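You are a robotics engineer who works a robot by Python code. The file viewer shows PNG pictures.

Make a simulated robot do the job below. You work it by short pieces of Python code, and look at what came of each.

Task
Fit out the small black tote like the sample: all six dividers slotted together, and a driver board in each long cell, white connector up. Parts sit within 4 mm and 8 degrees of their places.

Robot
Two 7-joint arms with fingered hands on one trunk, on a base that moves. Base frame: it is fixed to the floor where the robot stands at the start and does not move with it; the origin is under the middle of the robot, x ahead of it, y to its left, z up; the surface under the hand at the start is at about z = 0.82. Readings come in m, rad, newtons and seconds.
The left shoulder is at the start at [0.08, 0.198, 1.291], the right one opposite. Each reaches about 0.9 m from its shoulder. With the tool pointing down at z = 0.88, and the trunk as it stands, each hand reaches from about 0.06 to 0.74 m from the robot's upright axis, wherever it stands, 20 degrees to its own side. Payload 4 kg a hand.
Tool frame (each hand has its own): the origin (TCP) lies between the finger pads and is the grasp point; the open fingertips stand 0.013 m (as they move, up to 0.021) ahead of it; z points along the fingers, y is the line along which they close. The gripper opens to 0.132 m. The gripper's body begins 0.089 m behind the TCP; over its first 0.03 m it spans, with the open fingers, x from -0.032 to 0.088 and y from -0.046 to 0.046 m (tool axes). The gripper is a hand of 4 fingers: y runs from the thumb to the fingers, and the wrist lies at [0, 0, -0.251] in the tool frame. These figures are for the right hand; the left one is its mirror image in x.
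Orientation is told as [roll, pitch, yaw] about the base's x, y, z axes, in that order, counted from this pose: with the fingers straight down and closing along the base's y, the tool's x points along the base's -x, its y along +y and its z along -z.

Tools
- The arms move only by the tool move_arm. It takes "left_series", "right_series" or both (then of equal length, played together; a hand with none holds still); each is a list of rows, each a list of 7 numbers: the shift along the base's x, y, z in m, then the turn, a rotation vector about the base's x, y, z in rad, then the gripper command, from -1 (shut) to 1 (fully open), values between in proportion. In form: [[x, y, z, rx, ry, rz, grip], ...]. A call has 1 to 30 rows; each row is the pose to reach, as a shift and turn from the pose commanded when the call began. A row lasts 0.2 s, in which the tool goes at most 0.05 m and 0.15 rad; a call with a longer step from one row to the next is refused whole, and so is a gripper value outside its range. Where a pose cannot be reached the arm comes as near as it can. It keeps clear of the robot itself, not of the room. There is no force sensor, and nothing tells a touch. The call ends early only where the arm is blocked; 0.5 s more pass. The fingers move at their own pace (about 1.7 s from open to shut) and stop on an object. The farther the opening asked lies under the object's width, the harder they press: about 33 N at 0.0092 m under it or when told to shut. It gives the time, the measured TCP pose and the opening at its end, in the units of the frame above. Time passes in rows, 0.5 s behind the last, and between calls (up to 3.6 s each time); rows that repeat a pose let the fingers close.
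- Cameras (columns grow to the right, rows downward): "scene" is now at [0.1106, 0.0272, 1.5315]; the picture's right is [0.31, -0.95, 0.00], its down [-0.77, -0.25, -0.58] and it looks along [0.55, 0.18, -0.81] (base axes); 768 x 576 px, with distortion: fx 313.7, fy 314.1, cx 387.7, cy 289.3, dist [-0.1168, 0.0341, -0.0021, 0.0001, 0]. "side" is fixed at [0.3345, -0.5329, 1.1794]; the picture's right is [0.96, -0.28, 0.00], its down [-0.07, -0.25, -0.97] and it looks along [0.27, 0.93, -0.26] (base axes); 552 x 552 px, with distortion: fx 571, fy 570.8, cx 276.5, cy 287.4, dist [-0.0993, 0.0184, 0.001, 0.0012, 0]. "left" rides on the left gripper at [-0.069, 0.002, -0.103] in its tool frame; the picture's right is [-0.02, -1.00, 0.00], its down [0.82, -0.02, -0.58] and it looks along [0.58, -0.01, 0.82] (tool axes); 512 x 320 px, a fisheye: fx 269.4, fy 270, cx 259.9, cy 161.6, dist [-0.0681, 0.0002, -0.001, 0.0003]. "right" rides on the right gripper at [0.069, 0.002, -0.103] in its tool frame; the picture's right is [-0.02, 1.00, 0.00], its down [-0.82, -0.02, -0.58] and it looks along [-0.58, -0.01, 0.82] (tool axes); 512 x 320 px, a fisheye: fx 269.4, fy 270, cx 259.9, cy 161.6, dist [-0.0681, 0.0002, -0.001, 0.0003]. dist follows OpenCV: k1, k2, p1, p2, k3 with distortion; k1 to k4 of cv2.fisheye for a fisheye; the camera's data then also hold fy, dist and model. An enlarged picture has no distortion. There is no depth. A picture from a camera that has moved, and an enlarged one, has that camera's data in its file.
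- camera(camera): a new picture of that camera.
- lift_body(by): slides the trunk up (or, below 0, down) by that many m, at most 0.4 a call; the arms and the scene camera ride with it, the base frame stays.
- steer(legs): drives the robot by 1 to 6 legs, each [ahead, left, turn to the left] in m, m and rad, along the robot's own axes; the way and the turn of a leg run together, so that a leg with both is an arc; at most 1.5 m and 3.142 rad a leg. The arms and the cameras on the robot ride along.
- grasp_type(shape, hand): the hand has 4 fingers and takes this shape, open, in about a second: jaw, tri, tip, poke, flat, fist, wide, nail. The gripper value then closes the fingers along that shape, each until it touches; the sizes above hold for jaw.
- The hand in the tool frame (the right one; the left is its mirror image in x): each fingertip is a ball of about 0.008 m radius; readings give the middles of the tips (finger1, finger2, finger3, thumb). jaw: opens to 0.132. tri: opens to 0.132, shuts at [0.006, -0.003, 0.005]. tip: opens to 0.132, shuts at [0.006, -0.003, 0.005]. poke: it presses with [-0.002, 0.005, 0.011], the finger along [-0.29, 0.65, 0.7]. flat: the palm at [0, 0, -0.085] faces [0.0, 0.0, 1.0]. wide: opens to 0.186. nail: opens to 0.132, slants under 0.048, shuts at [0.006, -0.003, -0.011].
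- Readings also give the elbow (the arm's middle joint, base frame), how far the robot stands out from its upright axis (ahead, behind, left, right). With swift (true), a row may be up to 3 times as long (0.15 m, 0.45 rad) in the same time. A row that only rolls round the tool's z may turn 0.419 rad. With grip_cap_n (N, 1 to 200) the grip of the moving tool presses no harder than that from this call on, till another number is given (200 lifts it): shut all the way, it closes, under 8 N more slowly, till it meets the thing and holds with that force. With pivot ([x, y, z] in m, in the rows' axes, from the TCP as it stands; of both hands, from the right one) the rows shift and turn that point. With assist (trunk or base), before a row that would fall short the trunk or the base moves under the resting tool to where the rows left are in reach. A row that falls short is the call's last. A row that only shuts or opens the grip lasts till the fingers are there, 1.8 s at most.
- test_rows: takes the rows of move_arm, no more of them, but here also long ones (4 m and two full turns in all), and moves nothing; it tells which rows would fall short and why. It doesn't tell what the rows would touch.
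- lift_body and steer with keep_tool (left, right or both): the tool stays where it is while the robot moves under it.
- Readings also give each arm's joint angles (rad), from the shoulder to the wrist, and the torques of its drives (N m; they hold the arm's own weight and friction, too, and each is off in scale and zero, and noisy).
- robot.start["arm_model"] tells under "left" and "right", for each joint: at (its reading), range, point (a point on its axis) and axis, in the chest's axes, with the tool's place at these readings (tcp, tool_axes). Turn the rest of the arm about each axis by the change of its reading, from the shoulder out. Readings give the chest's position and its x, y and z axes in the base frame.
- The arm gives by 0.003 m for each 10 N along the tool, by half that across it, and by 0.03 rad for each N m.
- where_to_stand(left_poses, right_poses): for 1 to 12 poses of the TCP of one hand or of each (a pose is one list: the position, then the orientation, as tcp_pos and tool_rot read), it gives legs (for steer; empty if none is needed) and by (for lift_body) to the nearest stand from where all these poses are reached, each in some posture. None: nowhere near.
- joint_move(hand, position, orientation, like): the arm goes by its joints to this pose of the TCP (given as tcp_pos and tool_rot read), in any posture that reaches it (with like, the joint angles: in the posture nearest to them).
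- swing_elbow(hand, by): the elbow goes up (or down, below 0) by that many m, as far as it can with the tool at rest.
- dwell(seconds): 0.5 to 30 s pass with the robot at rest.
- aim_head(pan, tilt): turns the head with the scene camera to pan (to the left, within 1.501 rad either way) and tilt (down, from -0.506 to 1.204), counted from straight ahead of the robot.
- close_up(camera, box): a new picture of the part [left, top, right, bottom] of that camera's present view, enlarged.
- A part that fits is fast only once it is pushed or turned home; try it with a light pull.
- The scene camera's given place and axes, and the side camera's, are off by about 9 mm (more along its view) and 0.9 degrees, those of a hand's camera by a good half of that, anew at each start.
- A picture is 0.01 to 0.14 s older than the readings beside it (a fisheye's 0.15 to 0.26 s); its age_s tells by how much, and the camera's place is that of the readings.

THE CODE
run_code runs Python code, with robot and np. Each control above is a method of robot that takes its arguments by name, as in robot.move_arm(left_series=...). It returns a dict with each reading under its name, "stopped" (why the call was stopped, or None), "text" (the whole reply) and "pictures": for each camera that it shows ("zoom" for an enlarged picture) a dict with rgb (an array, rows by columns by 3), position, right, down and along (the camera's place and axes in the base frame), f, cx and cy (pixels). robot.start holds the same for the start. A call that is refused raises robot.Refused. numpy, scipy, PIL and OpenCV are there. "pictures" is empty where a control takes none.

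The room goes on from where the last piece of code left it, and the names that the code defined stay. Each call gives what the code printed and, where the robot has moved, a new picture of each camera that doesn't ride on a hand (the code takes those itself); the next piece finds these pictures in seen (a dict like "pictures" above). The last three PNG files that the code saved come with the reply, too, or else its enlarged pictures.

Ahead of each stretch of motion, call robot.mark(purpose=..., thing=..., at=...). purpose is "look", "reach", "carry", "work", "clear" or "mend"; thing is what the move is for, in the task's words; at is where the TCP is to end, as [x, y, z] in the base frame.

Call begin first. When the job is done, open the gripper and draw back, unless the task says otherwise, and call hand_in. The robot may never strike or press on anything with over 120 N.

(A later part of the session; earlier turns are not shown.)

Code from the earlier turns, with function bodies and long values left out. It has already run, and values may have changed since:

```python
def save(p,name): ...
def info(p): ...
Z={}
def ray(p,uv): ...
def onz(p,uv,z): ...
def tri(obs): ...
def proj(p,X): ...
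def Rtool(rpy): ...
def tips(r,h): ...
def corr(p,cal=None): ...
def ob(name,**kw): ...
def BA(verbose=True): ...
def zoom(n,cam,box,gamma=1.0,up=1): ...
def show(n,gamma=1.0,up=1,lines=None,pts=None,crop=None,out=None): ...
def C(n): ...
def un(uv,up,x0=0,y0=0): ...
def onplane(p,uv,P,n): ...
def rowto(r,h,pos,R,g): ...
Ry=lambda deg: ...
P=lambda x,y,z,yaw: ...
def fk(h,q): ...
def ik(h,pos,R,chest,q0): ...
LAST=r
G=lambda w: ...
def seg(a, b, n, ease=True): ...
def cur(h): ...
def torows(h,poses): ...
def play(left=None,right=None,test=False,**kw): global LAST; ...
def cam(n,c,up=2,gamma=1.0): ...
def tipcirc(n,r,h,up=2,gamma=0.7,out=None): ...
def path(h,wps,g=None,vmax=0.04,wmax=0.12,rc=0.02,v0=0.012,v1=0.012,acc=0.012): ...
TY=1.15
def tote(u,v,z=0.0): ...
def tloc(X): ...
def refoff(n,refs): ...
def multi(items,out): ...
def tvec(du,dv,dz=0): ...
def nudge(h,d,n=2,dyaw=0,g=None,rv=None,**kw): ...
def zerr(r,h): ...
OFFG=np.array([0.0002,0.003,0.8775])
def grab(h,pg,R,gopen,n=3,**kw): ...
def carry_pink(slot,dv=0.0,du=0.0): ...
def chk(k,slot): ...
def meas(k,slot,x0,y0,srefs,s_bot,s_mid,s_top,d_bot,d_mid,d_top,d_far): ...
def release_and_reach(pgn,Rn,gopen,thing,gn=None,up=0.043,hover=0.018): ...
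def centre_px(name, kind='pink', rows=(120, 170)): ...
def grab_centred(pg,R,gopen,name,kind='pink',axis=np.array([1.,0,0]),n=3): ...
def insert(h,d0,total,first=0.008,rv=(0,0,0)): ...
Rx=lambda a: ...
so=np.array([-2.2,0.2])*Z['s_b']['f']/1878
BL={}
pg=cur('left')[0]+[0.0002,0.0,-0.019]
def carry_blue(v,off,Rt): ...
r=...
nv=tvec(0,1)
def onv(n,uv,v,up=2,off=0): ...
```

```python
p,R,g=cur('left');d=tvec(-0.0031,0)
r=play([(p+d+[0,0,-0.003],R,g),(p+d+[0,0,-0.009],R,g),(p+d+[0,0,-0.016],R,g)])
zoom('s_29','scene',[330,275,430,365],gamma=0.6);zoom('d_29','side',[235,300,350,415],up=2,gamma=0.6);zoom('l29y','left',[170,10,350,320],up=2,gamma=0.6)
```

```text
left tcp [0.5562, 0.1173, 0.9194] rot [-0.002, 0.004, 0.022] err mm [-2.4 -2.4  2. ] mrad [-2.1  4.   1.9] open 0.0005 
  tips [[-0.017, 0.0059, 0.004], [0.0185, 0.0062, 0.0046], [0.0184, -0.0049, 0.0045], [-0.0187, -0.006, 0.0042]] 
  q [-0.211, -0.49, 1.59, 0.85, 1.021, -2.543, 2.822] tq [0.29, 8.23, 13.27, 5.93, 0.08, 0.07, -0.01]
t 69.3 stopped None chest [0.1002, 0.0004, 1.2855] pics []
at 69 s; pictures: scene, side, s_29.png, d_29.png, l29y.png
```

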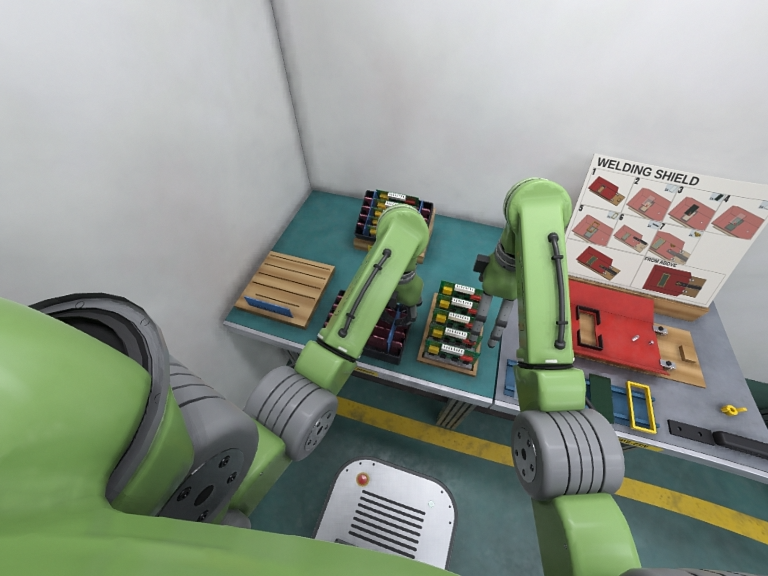

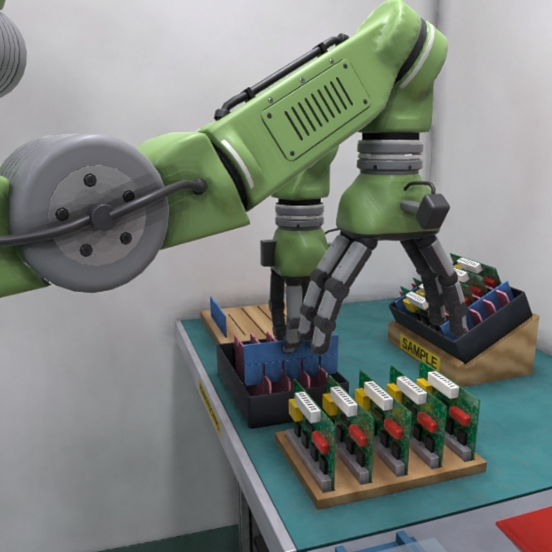

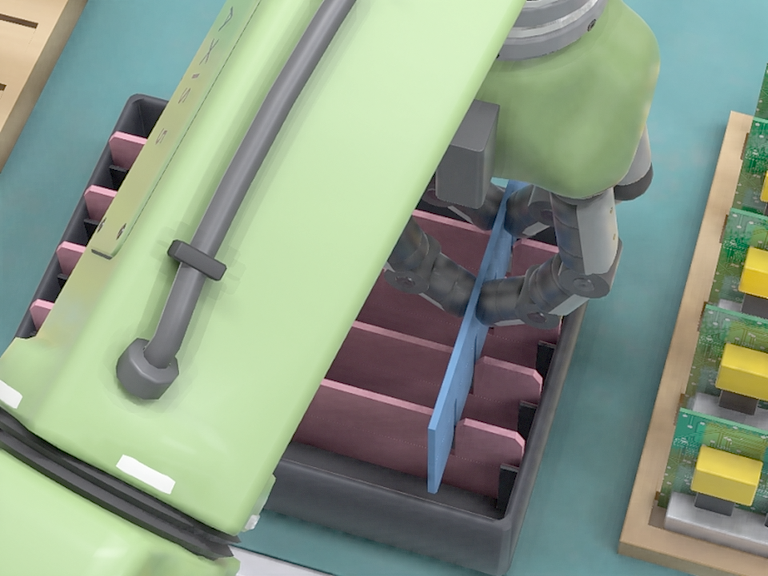

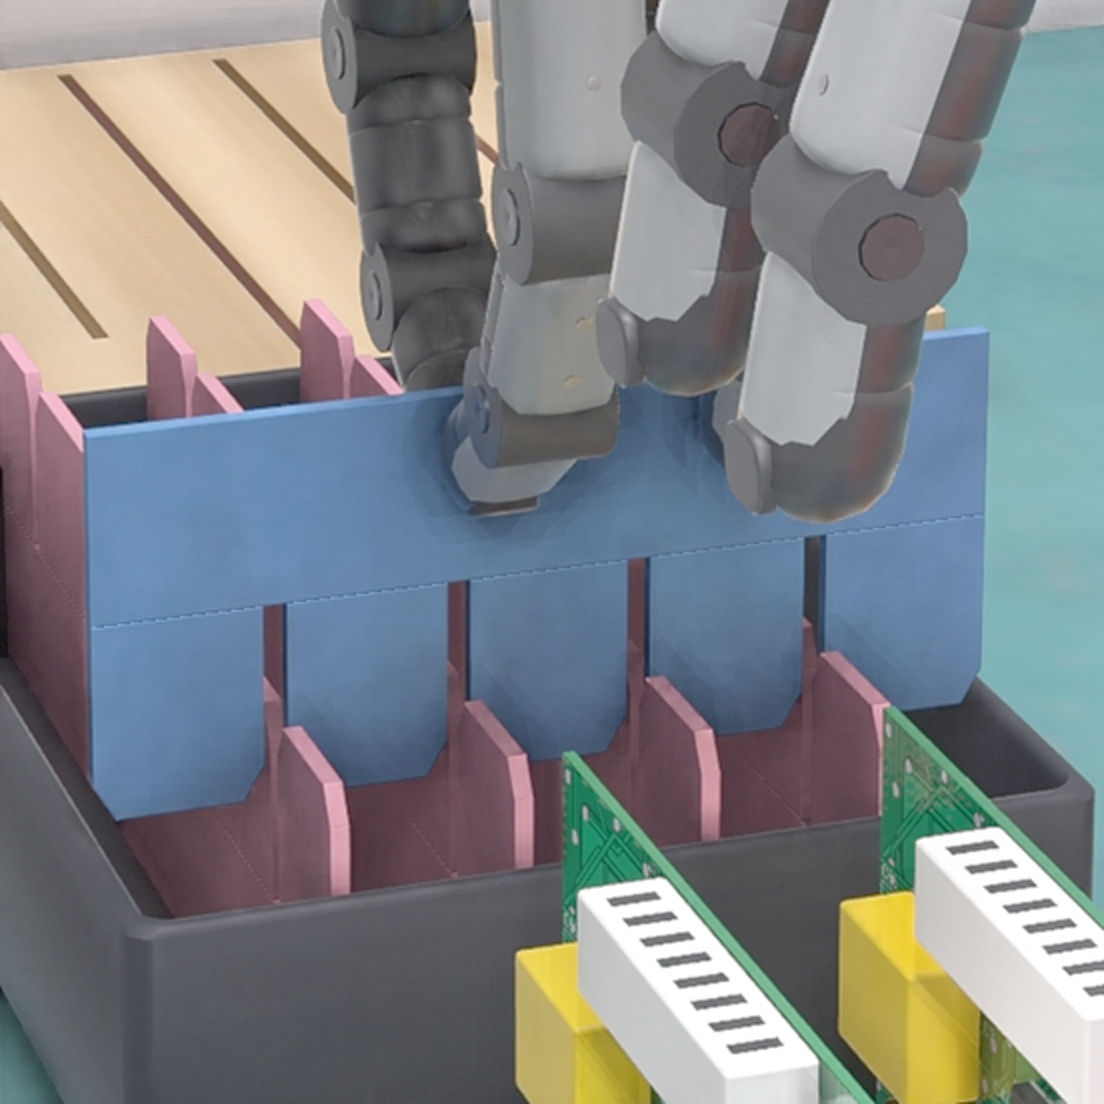

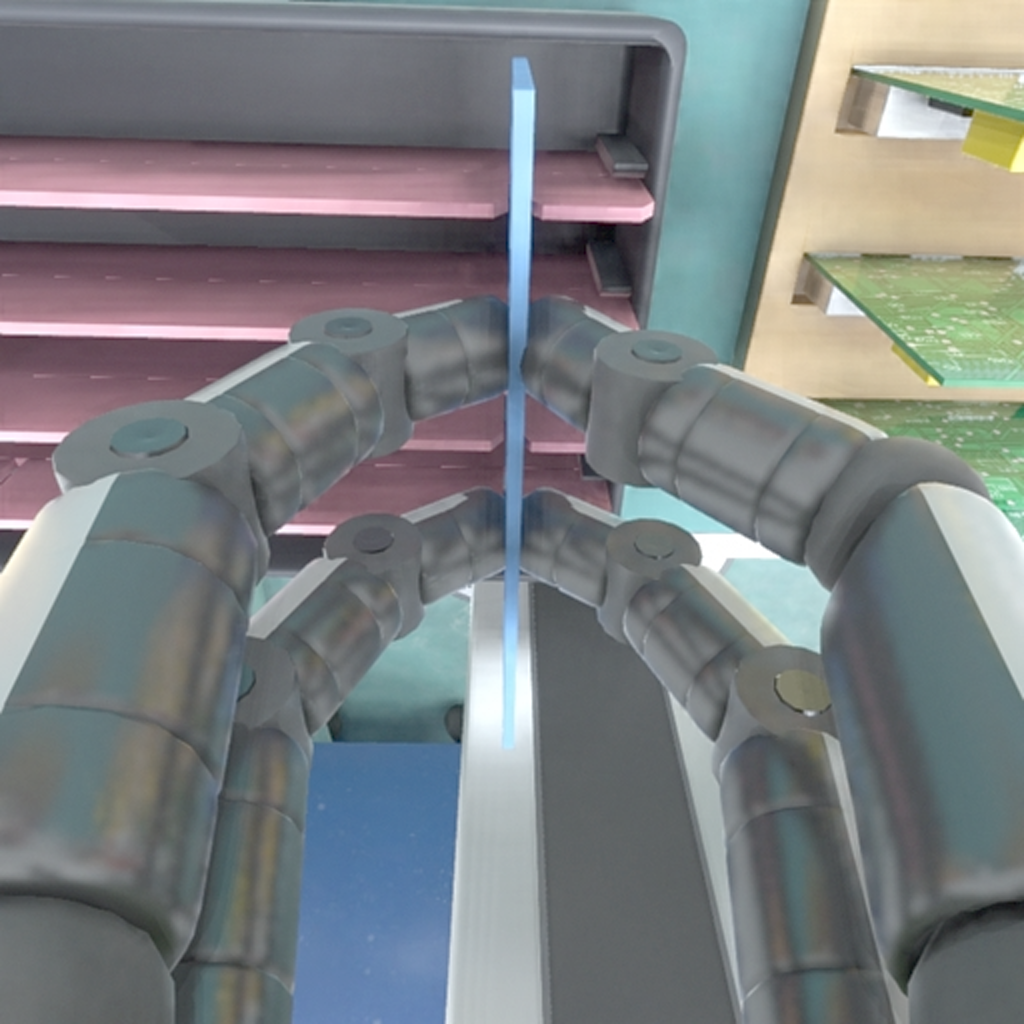

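```python
e0=zerr(LAST,'left')
r=nudge('left',tvec(0.0002,0,-0.018),n=3)
if zerr(r,'left')<e0+0.002 and r['left_joint torques'][2]>10.5: r=nudge('left',tvec(0,0,-0.012),n=2)
zoom('s_30','scene',[330,275,430,365],gamma=0.6);zoom('d_30','side',[235,300,350,415],up=2,gamma=0.6);zoom('r30z','right',[205,165,355,315],up=2,gamma=0.7)
```

```text
left tcp [0.5564, 0.1174, 0.9008] rot [-0.002, 0.002, 0.022] err mm [-2.4 -2.3  1.4] mrad [-2.   2.   1.9] open 0.0004 
  tips [[-0.017, 0.0059, 0.004], [0.0185, 0.0062, 0.0046], [0.0184, -0.0049, 0.0045], [-0.0175, -0.0047, 0.0041]] 
  q [-0.211, -0.476, 1.522, 0.876, 0.974, -2.484, 2.775] tq [0.56, 8.18, 13.06, 6.57, 0.0, 0.13, -0.02]
t 70.5 stopped None chest [0.1, 0.0004, 1.2855] pics []
left tcp [0.5572, 0.1169, 0.8913] rot [-0.002, 0.002, 0.022] err mm [-1.6 -2.8  3.9] mrad [-2.   2.   1.9] open 0.0004 
  tips [[-0.017, 0.0059, 0.004], [0.0185, 0.0062, 0.0046], [0.0184, -0.0049, 0.0045], [-0.0175, -0.0047, 0.0041]] 
  q [-0.209, -0.464, 1.485, 0.883, 0.948, -2.449, 2.749] tq [1.07, 7.4, 11.13, 4.71, 0.07, 0.13, -0.06]
t 71.2 stopped None chest [0.1009, 0.0009, 1.2847] pics []
at 72 s; pictures: scene, side, s_30.png, d_30.png, r30z.png
```

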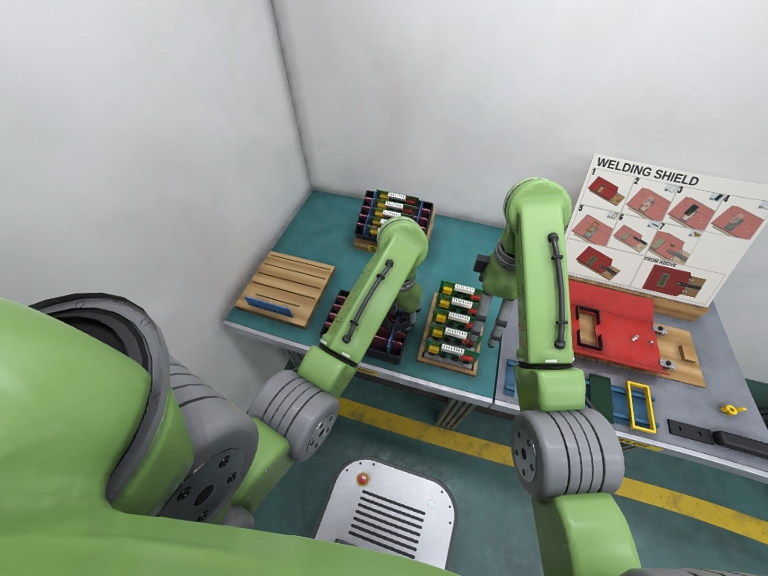

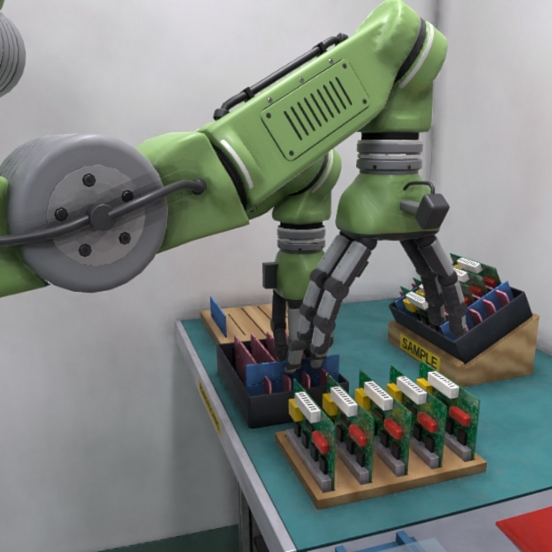

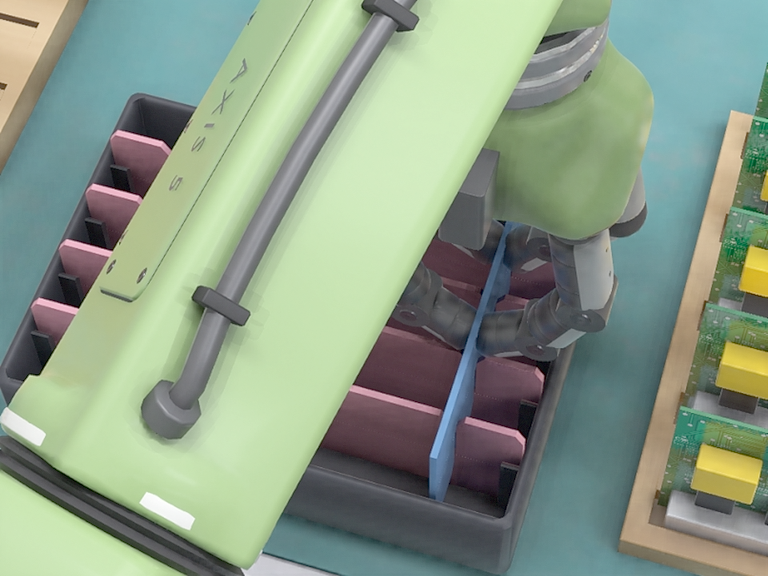

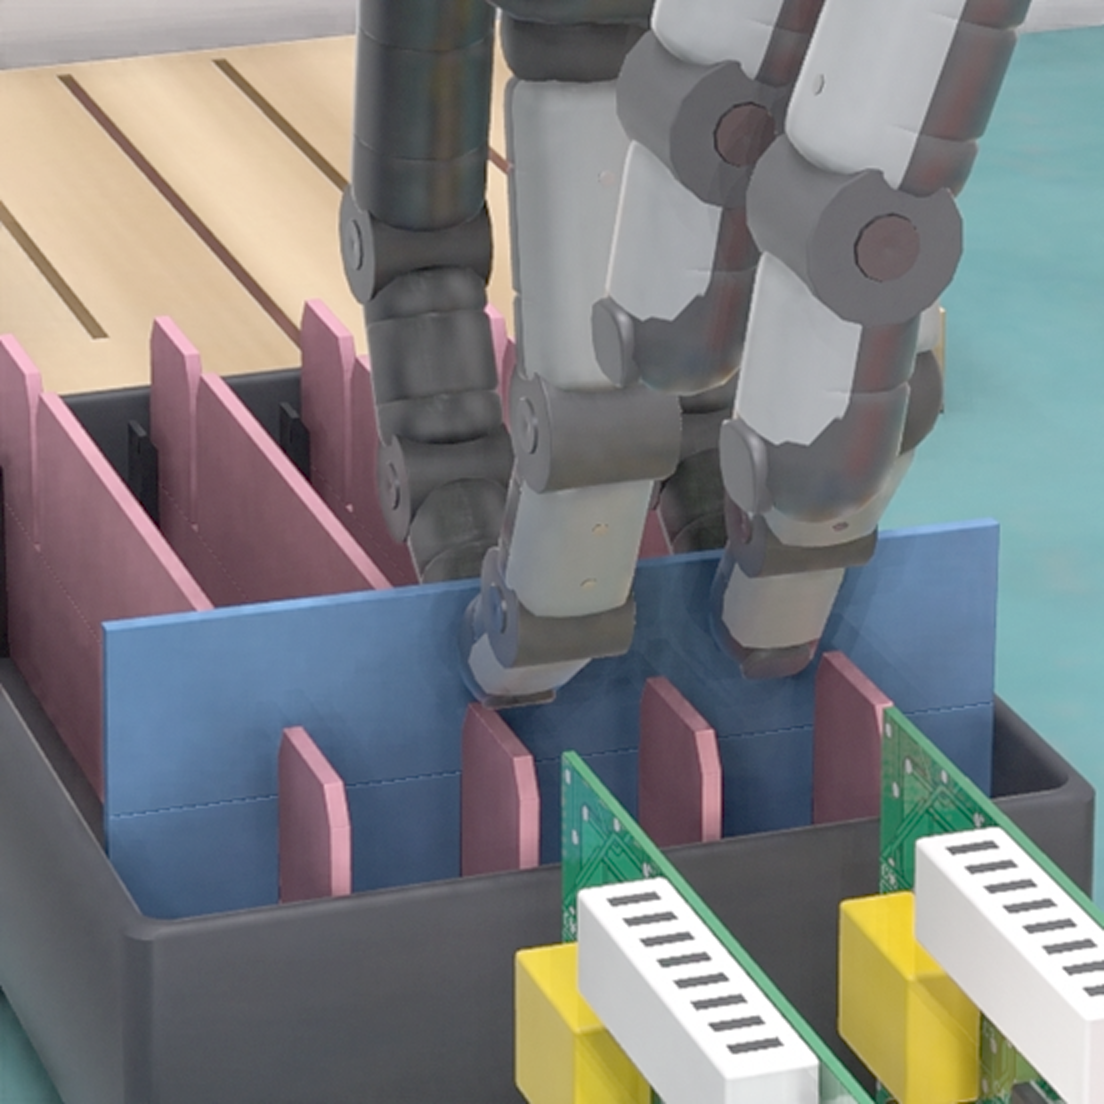

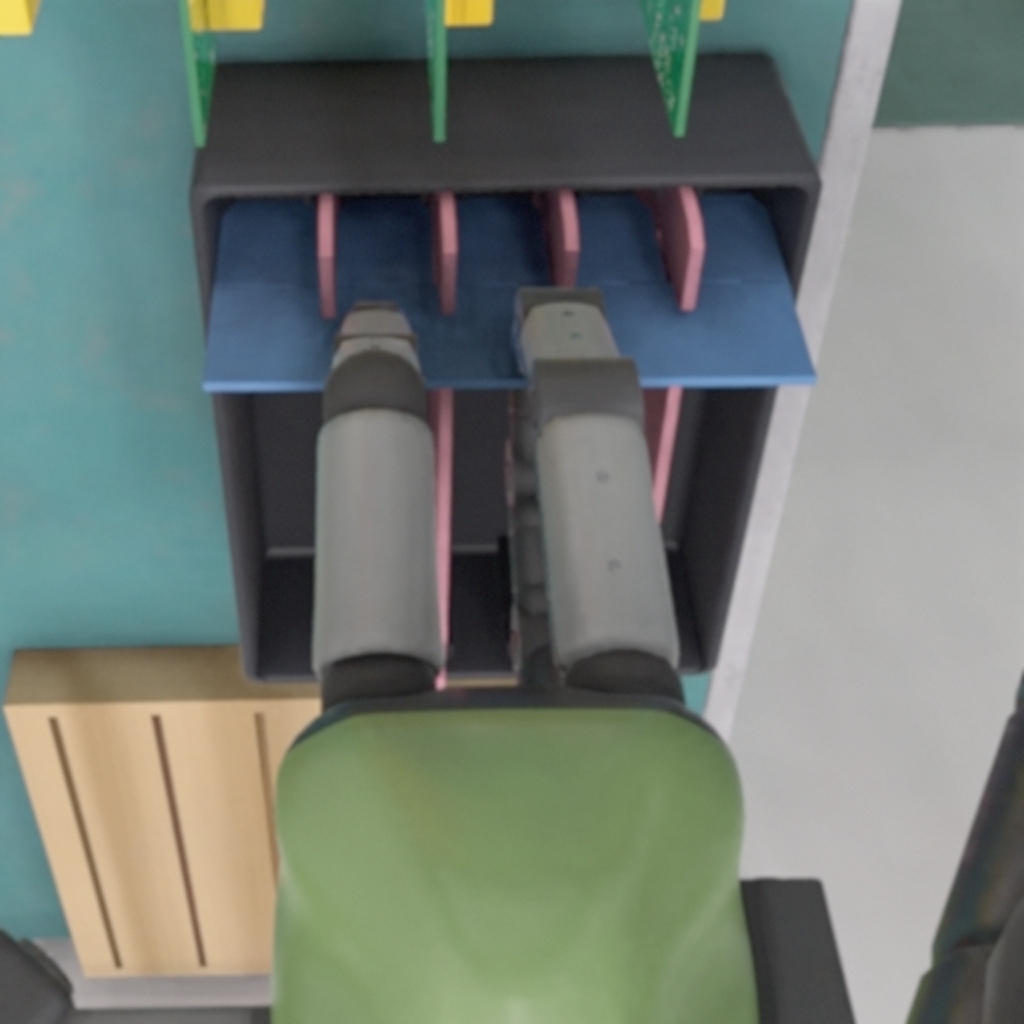

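```python
def press_blue(zhigh=0.9115,zlow=0.8845,dx=0.0):
    p,R,g=cur('left');ph=np.array([p[0]+dx,p[1],zhigh]);pl=np.array([p[0]+dx,p[1],zlow])
    robot.mark(purpose='work',thing='blue divider',at=[float(x) for x in pl])
    go=G(0.009)
    L=[(p,R,go)]+seg((p,R,go),(ph,R,go),2)+[(ph,R,-1)]+seg((ph,R,-1),(pl,R,-1),5)
    return play(L)
r=press_blue(dx=0.0005)
zoom('s_31','scene',[330,275,430,365],gamma=0.6);zoom('d_31','side',[235,300,350,415],up=2,gamma=0.6);zoom('l31y','left',[170,10,350,320],up=2,gamma=0.6)
```

```text
left tcp [0.558, 0.117, 0.891] rot [-0.004, -0.004, 0.024] err mm [-1.3 -2.7  6.5] mrad [-3.9 -4.1  3.9] open 0.0 
  tips [[-0.0178, 0.0052, 0.0043], [0.0177, 0.0045, 0.0033], [0.0184, -0.0049, 0.0045], [-0.0176, -0.0045, 0.0046]] 
  q [-0.209, -0.473, 1.497, 0.873, 0.935, -2.431, 2.735] tq [-0.06, 4.05, 8.09, 2.24, 0.07, 0.03, 0.06]
t 75.1 stopped None chest [0.1009, 0.0007, 1.2848] pics []
at 75 s; pictures: scene, side, s_31.png, d_31.png, l31y.png
```

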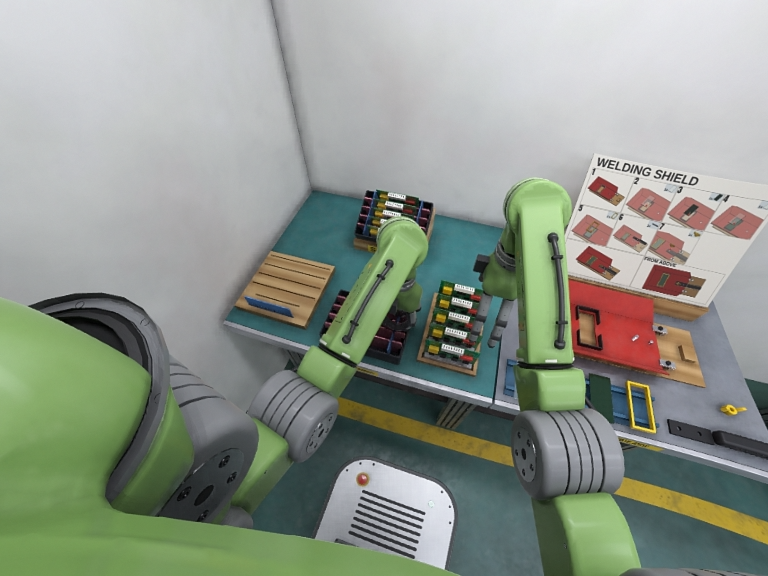

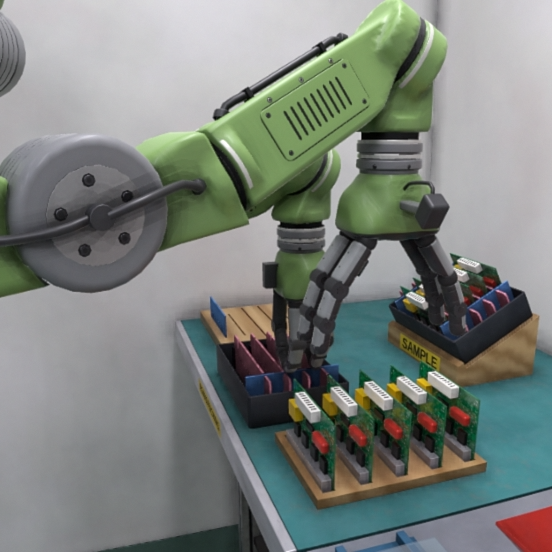

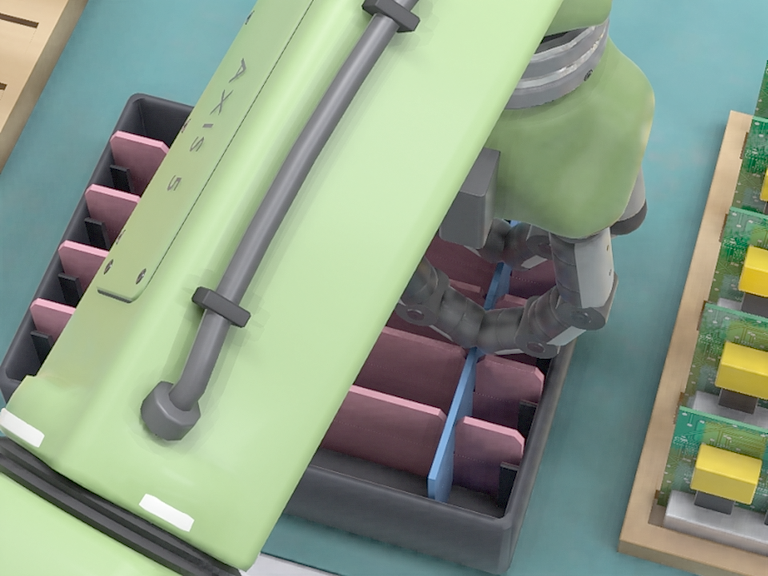

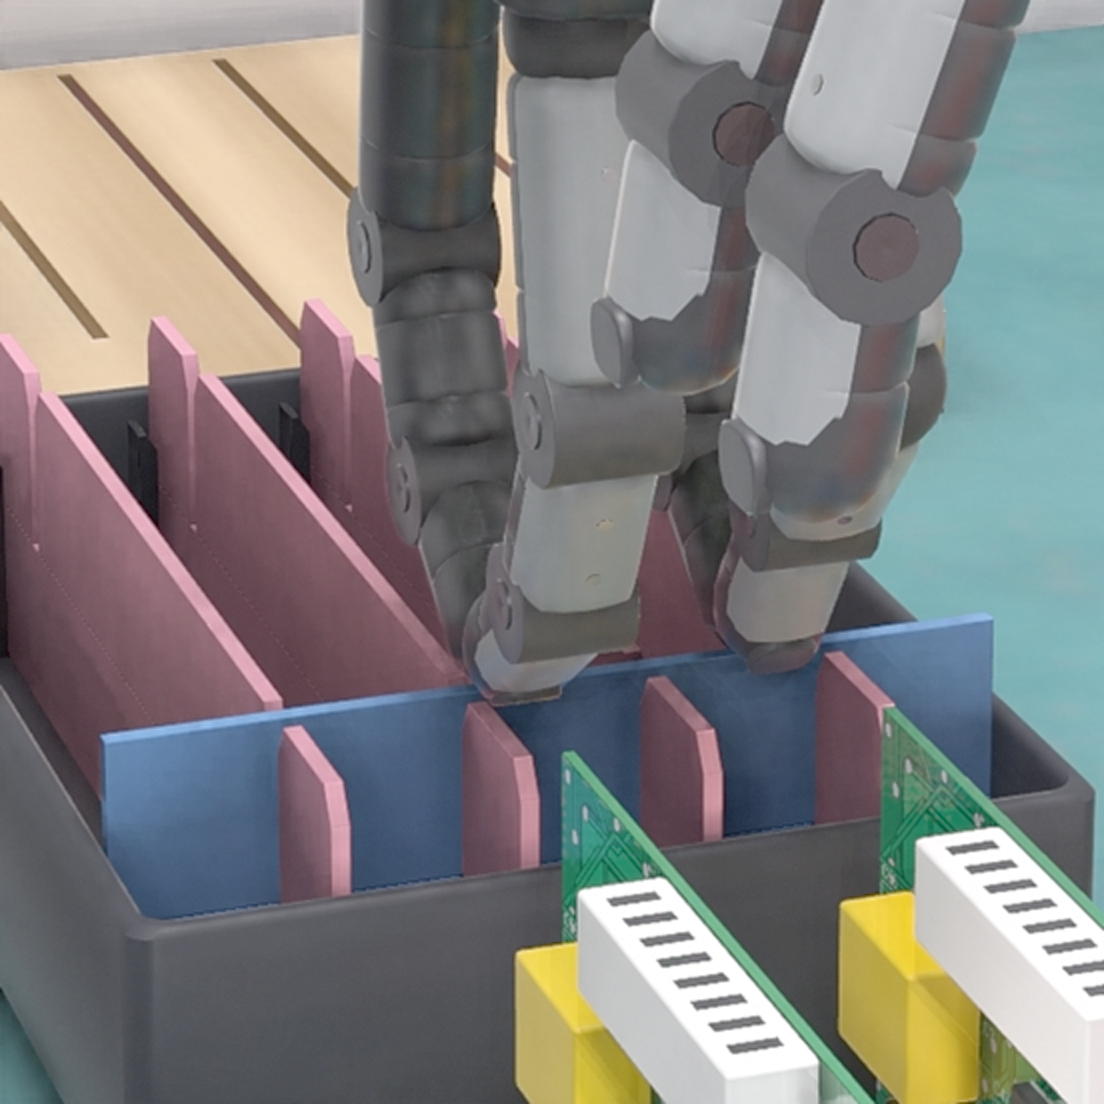

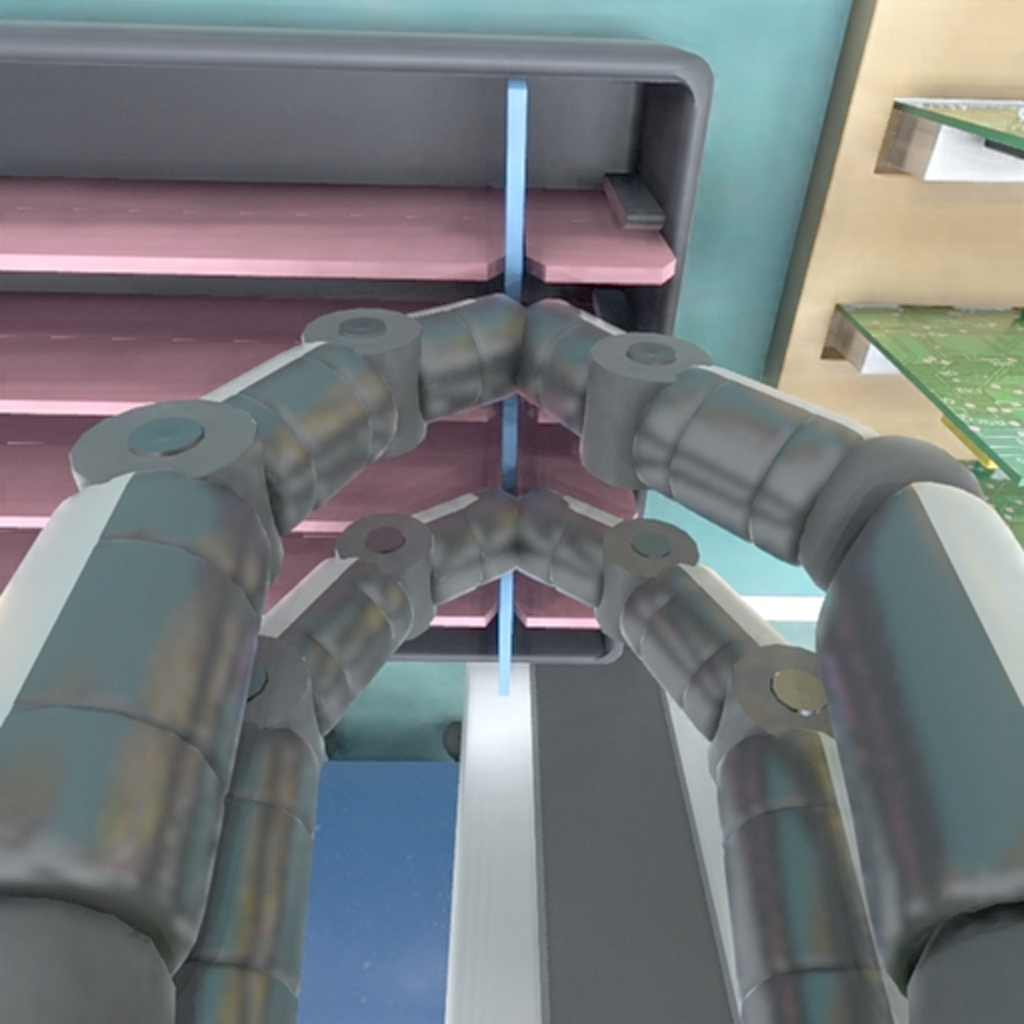

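```python
for uv in [(104,743),(992,621)]: print('blue',uv,onv('d_31',uv,-0.07))
for uv in [(108,630),(998,525)]: print('blue before',uv,onv('d_30',uv,-0.07))
for uv in [(291,727),(478,703),(657,678),(833,653)]: print('pinktop',uv,onv('d_31',uv,-0.0735))
zoom('d_31z','side',[240,335,332,427]);show('d_31z',up=4,gamma=0.6,crop=(20,150,300,330),out='a');show('d_31z',up=4,gamma=0.6,crop=(272,120,552,300),out='b')
zoom('s_sm','scene',[345,180,445,255],gamma=0.8,up=2)
```

```text
blue (104, 743) [-0.0648 -0.07    0.8781]
blue (992, 621) [ 0.0647 -0.07    0.8785]
blue before (108, 630) [-0.0639 -0.07    0.8943]
blue before (998, 525) [ 0.0653 -0.07    0.8929]
pinktop (291, 727) [-0.0397 -0.0735  0.8784]
pinktop (478, 703) [-0.013  -0.0735  0.8782]
pinktop (657, 678) [ 0.013  -0.0735  0.8783]
pinktop (833, 653) [ 0.0391 -0.0735  0.8785]
at 75 s; pictures: a.png, b.png, s_sm.png
```

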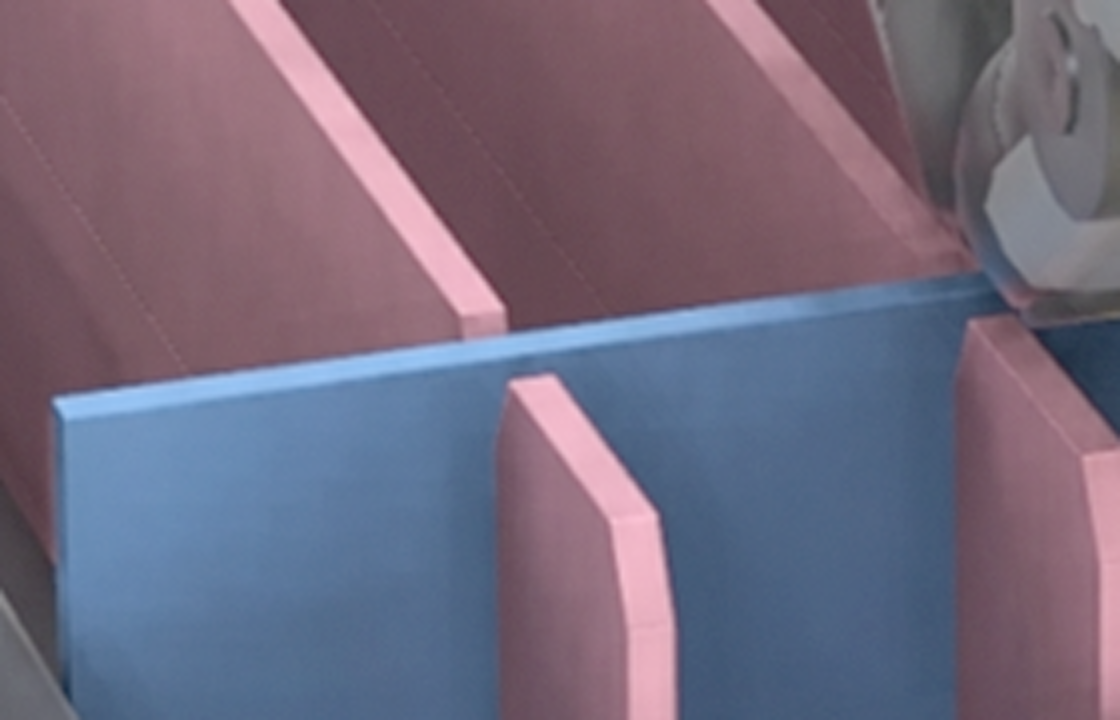

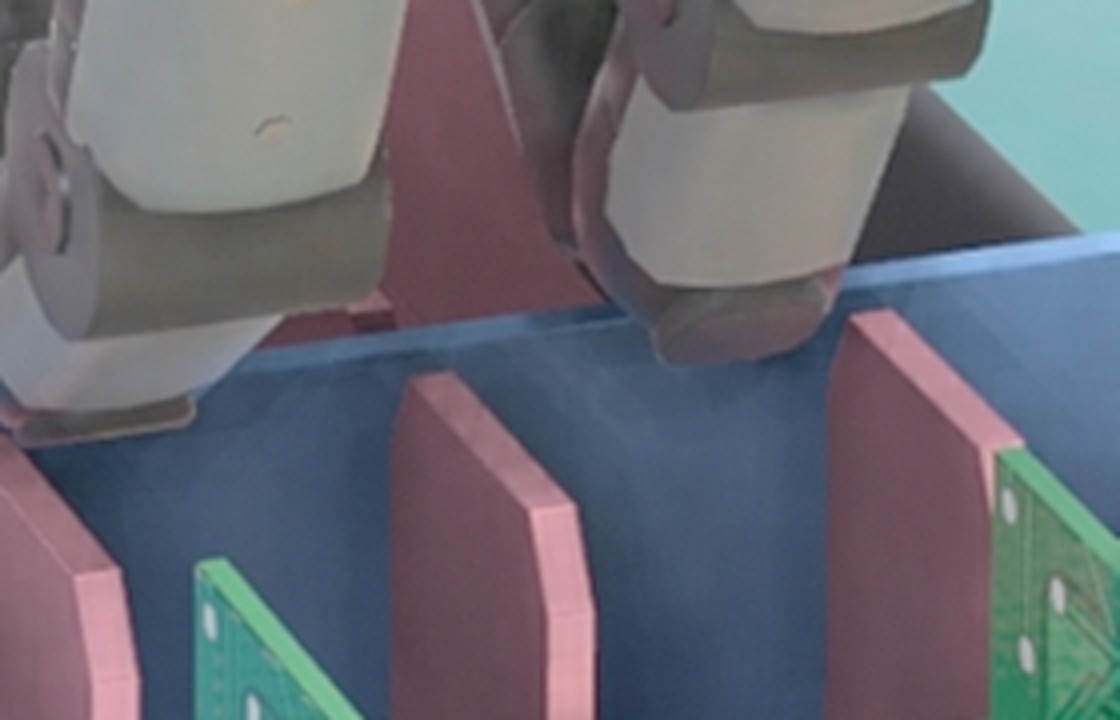

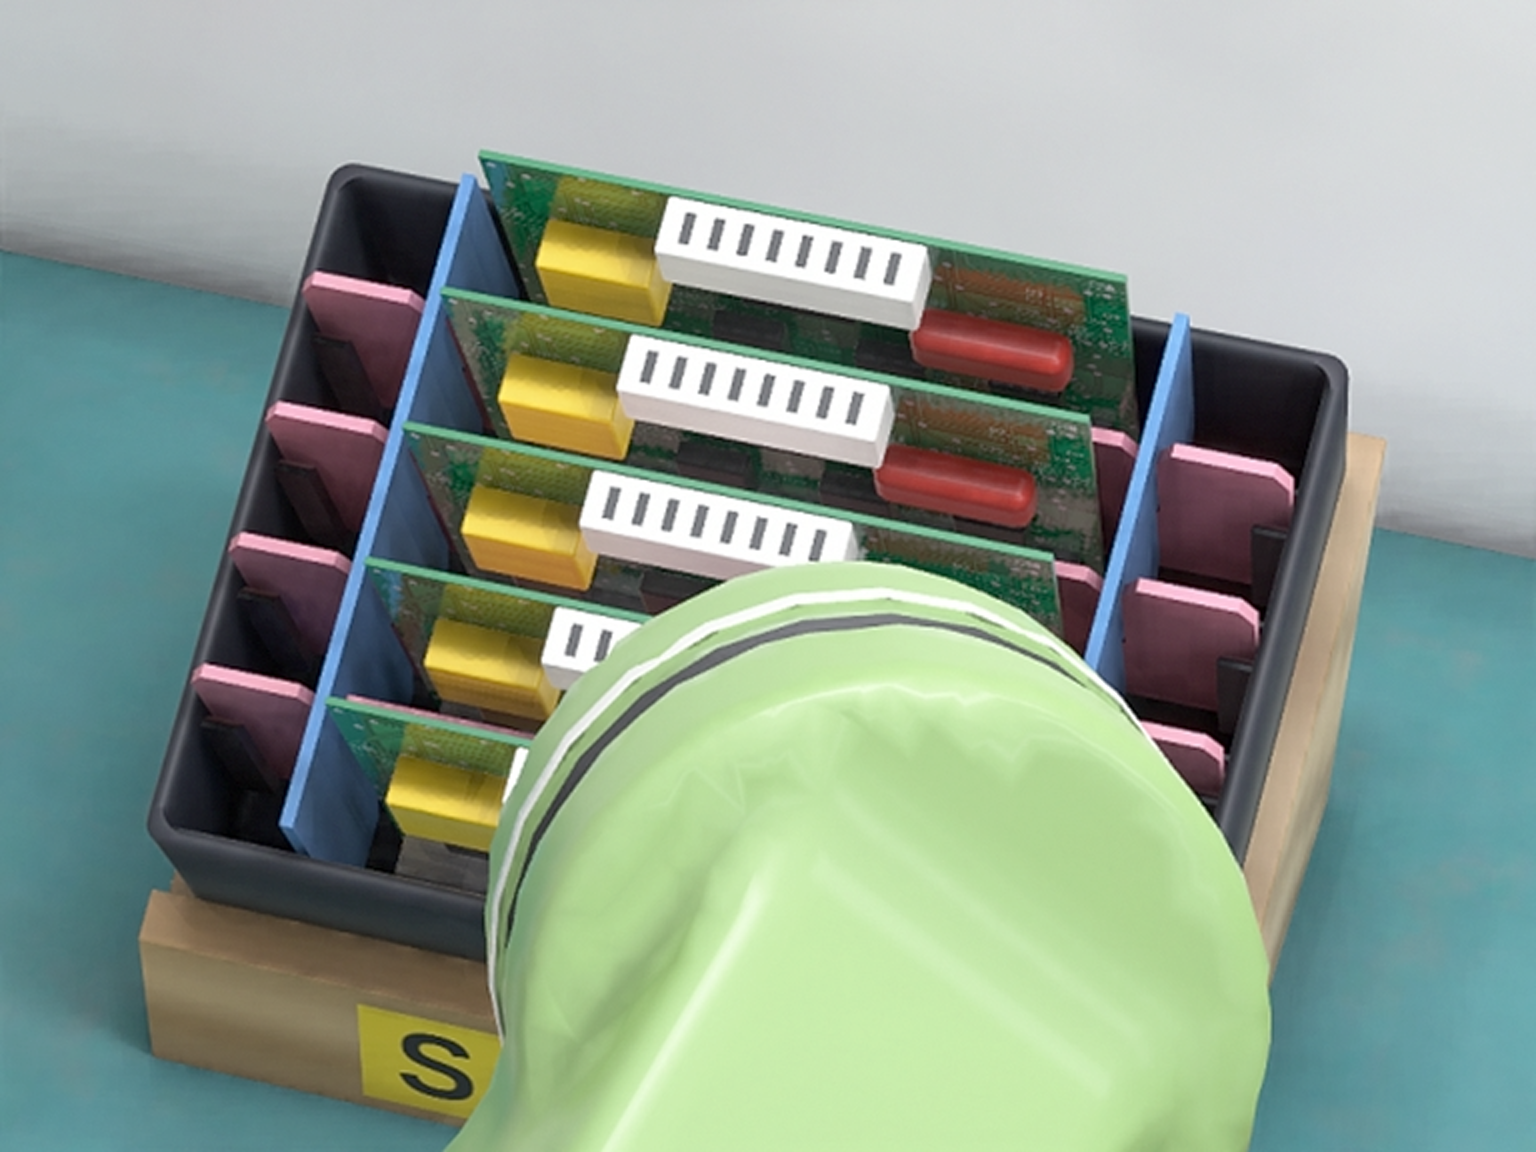

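```python
p,R,g=cur('left');go=G(0.0105)
pg=np.array([BL['b1'][0],BL['b1'][1]-0.0131,0])+OFFG+[0.0002,0.001,-0.0002]
robot.mark(purpose='reach',thing='blue divider',at=[float(v) for v in pg])
L=path('left',[(p+[0,0,0.035],R,-1),(pg+[0,0,0.045],Ry(-88.7),go),(pg+[0,0,0.019],Ry(-88.7),go)],rc=0.02,v0=0.008,wmax=0.14)
r=play(L)
zoom('l32z','left',[170,10,350,250],up=2,gamma=0.8);print(centre_px('l32z','blue'));zoom('s_32','scene',[310,270,430,365],gamma=0.6);zoom('d_32','side',[215,300,330,415],up=2,gamma=0.6)
```

```text
left tcp [0.5056, 0.4311, 0.8984] rot [-0.001, -0.005, -1.543] err mm [-2.6 -1.3  2.1] mrad [-5.   0.9  5.1] open 0.0103 
  tips [[-0.0178, 0.0127, 0.0057], [0.0178, 0.0129, 0.005], [0.0182, -0.0125, 0.0047], [-0.018, -0.0136, 0.0051]] 
  q [0.62, -0.288, 1.21, 1.079, 1.126, -2.669, 0.529] tq [-0.05, 8.27, 13.21, 6.0, 0.03, 0.01, 0.02]
t 79.1 stopped None chest [0.1011, 0.0008, 1.2908] pics []
[260.5 258.5]
at 79 s; pictures: scene, side, l32z.png, s_32.png, d_32.png
```

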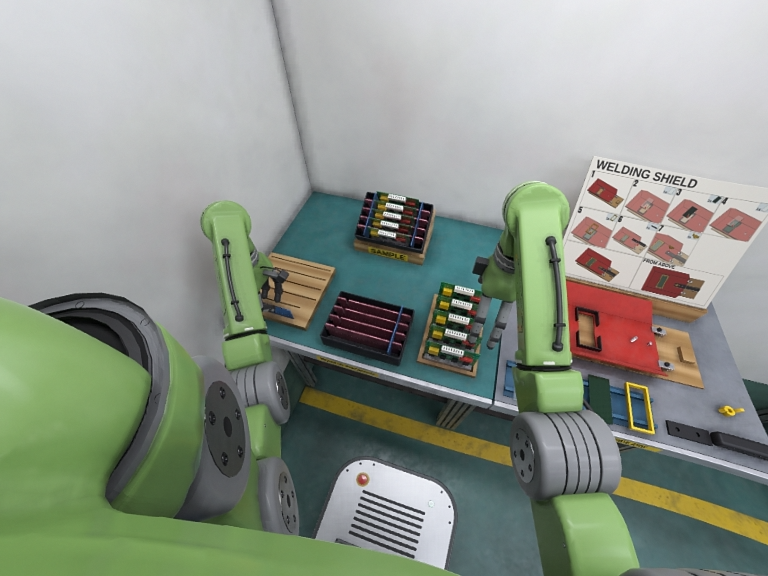

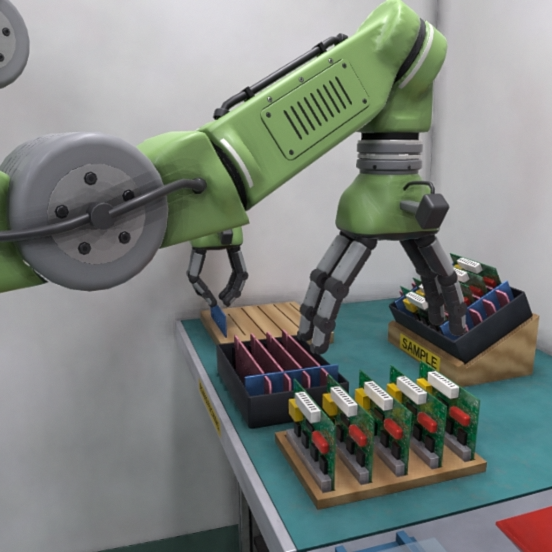

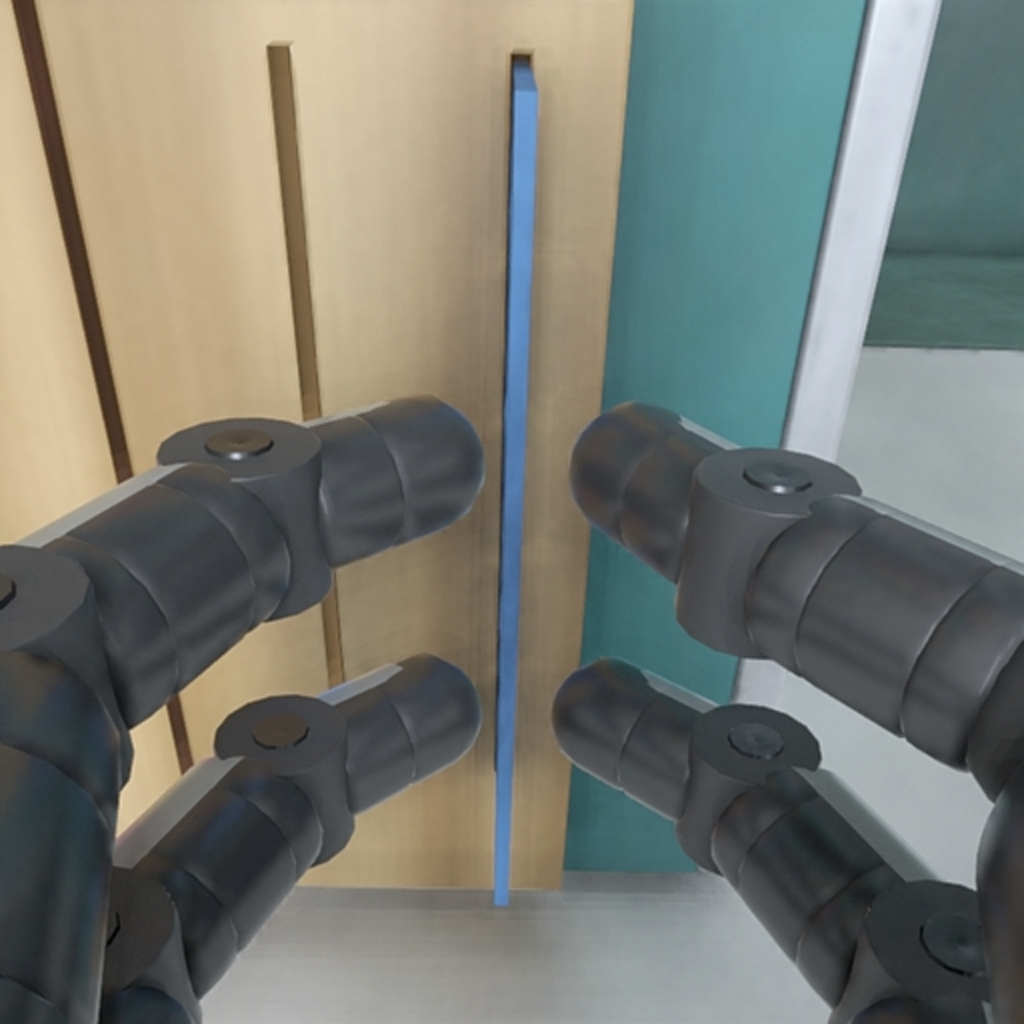

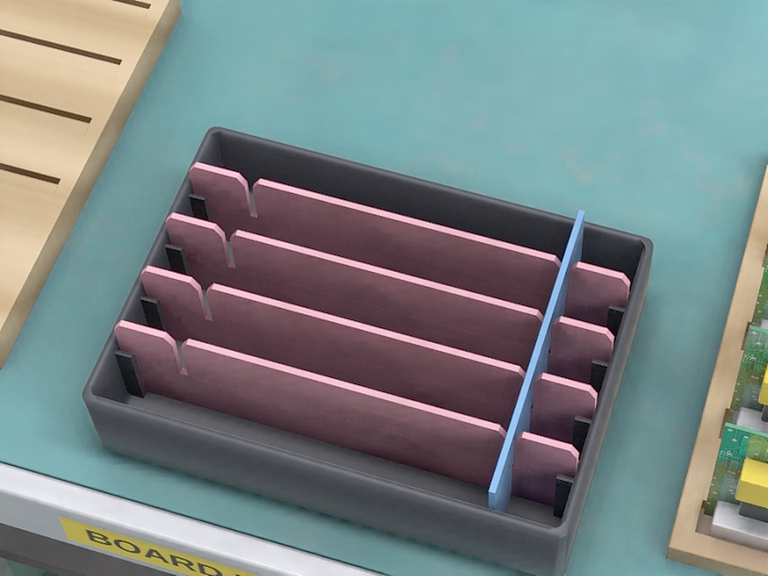

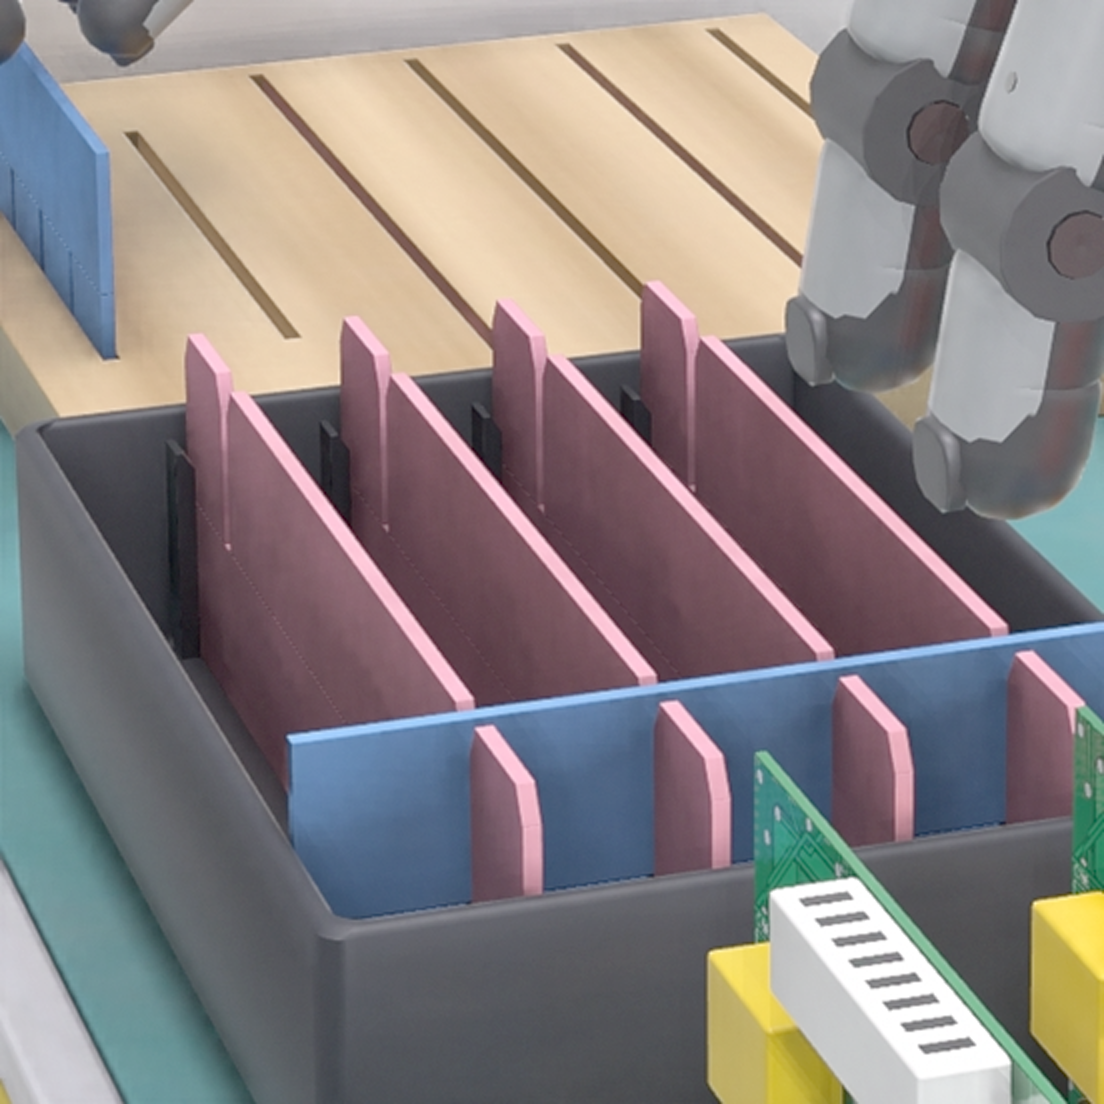

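```python
pg=cur('left')[0]+[0.0005,0.0,-0.0197]
r=grab_centred(pg,Ry(-88.85),G(0.0105),'l33z',kind='blue')
if r is not None:
    r=carry_blue(0.0686,np.array([-0.0018,0.002,-0.001]),Ry(TY))
    zoom('d_34','side',[215,300,330,415],up=2,gamma=0.6);zoom('r34z','right',[225,215,335,320],up=2,gamma=0.7);zoom('l34y','left',[170,10,350,320],up=2,gamma=0.6)
```

```text
left tcp [0.5068, 0.4306, 0.8795] rot [-0.002, -0.006, -1.552] err mm [-1.9 -1.8  2.9] mrad [-6.   1.9 -1.3] open 0.0104 
  tips [[-0.0178, 0.0127, 0.0057], [0.0178, 0.0129, 0.005], [0.0182, -0.0125, 0.0047], [-0.018, -0.0136, 0.0051]] 
  q [0.618, -0.283, 1.148, 1.093, 1.042, -2.567, 0.44] tq [0.87, 9.21, 12.64, 5.92, 0.05, 0.07, -0.01]
t 80.2 stopped None chest [0.101, 0.0003, 1.2935] pics []
offset mm 0.23255813953488375
left tcp [0.5069, 0.4311, 0.8793] rot [0.0, -0.006, -1.552] err mm [-1.8 -1.3  2.7] mrad [-6.  -0.1 -1.3] open 0.0001 
  tips [[-0.0178, 0.006, 0.0044], [0.0178, 0.0059, 0.0041], [0.0183, -0.0066, 0.0039], [-0.018, -0.0051, 0.004]] 
  q [0.62, -0.283, 1.147, 1.093, 1.042, -2.566, 0.436] tq [0.69, 8.41, 12.34, 6.5, 0.0, -0.06, 0.04]
t 81.4 stopped None chest [0.1012, 0.0004, 1.2935] pics []
16 [[0.509, 0.432, 0.888], [0.509, 0.432, 0.91], [0.509, 0.42, 0.937], [0.511, 0.397, 0.95], [0.515, 0.384, 0.951], [0.519, 0.37, 0.951], [0.524, 0.357, 0.951], [0.528, 0.343, 0.95], [0.533, 0.329, 0.95], [0.537, 0.315, 0.95], [0.542, 0.301, 0.949], [0.546, 0.287, 0.949], [0.551, 0.274, 0.949], [0.554, 0.265, 0.948], [0.556, 0.257, 0.943], [0.556, 0.257, 0.932]]
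left tcp [0.5525, 0.2546, 0.9369] rot [0.001, -0.001, 0.016] err mm [-3.6 -2.3  4.5] mrad [ 1.  -1.  -4.1] open 0.0001 
  tips [[-0.0178, 0.006, 0.0044], [0.0178, 0.0059, 0.0041], [0.0183, -0.0066, 0.0039], [-0.018, -0.0051, 0.004]] 
  q [0.147, -0.524, 1.641, 0.857, 1.059, -2.595, 2.499] tq [0.78, 7.18, 13.08, 6.64, 0.09, 0.02, -0.04]
t 85.1 stopped None chest [0.1016, 0.0009, 1.2867] pics []
at 85 s; pictures: scene, side, d_34.png, r34z.png, l34y.png
```

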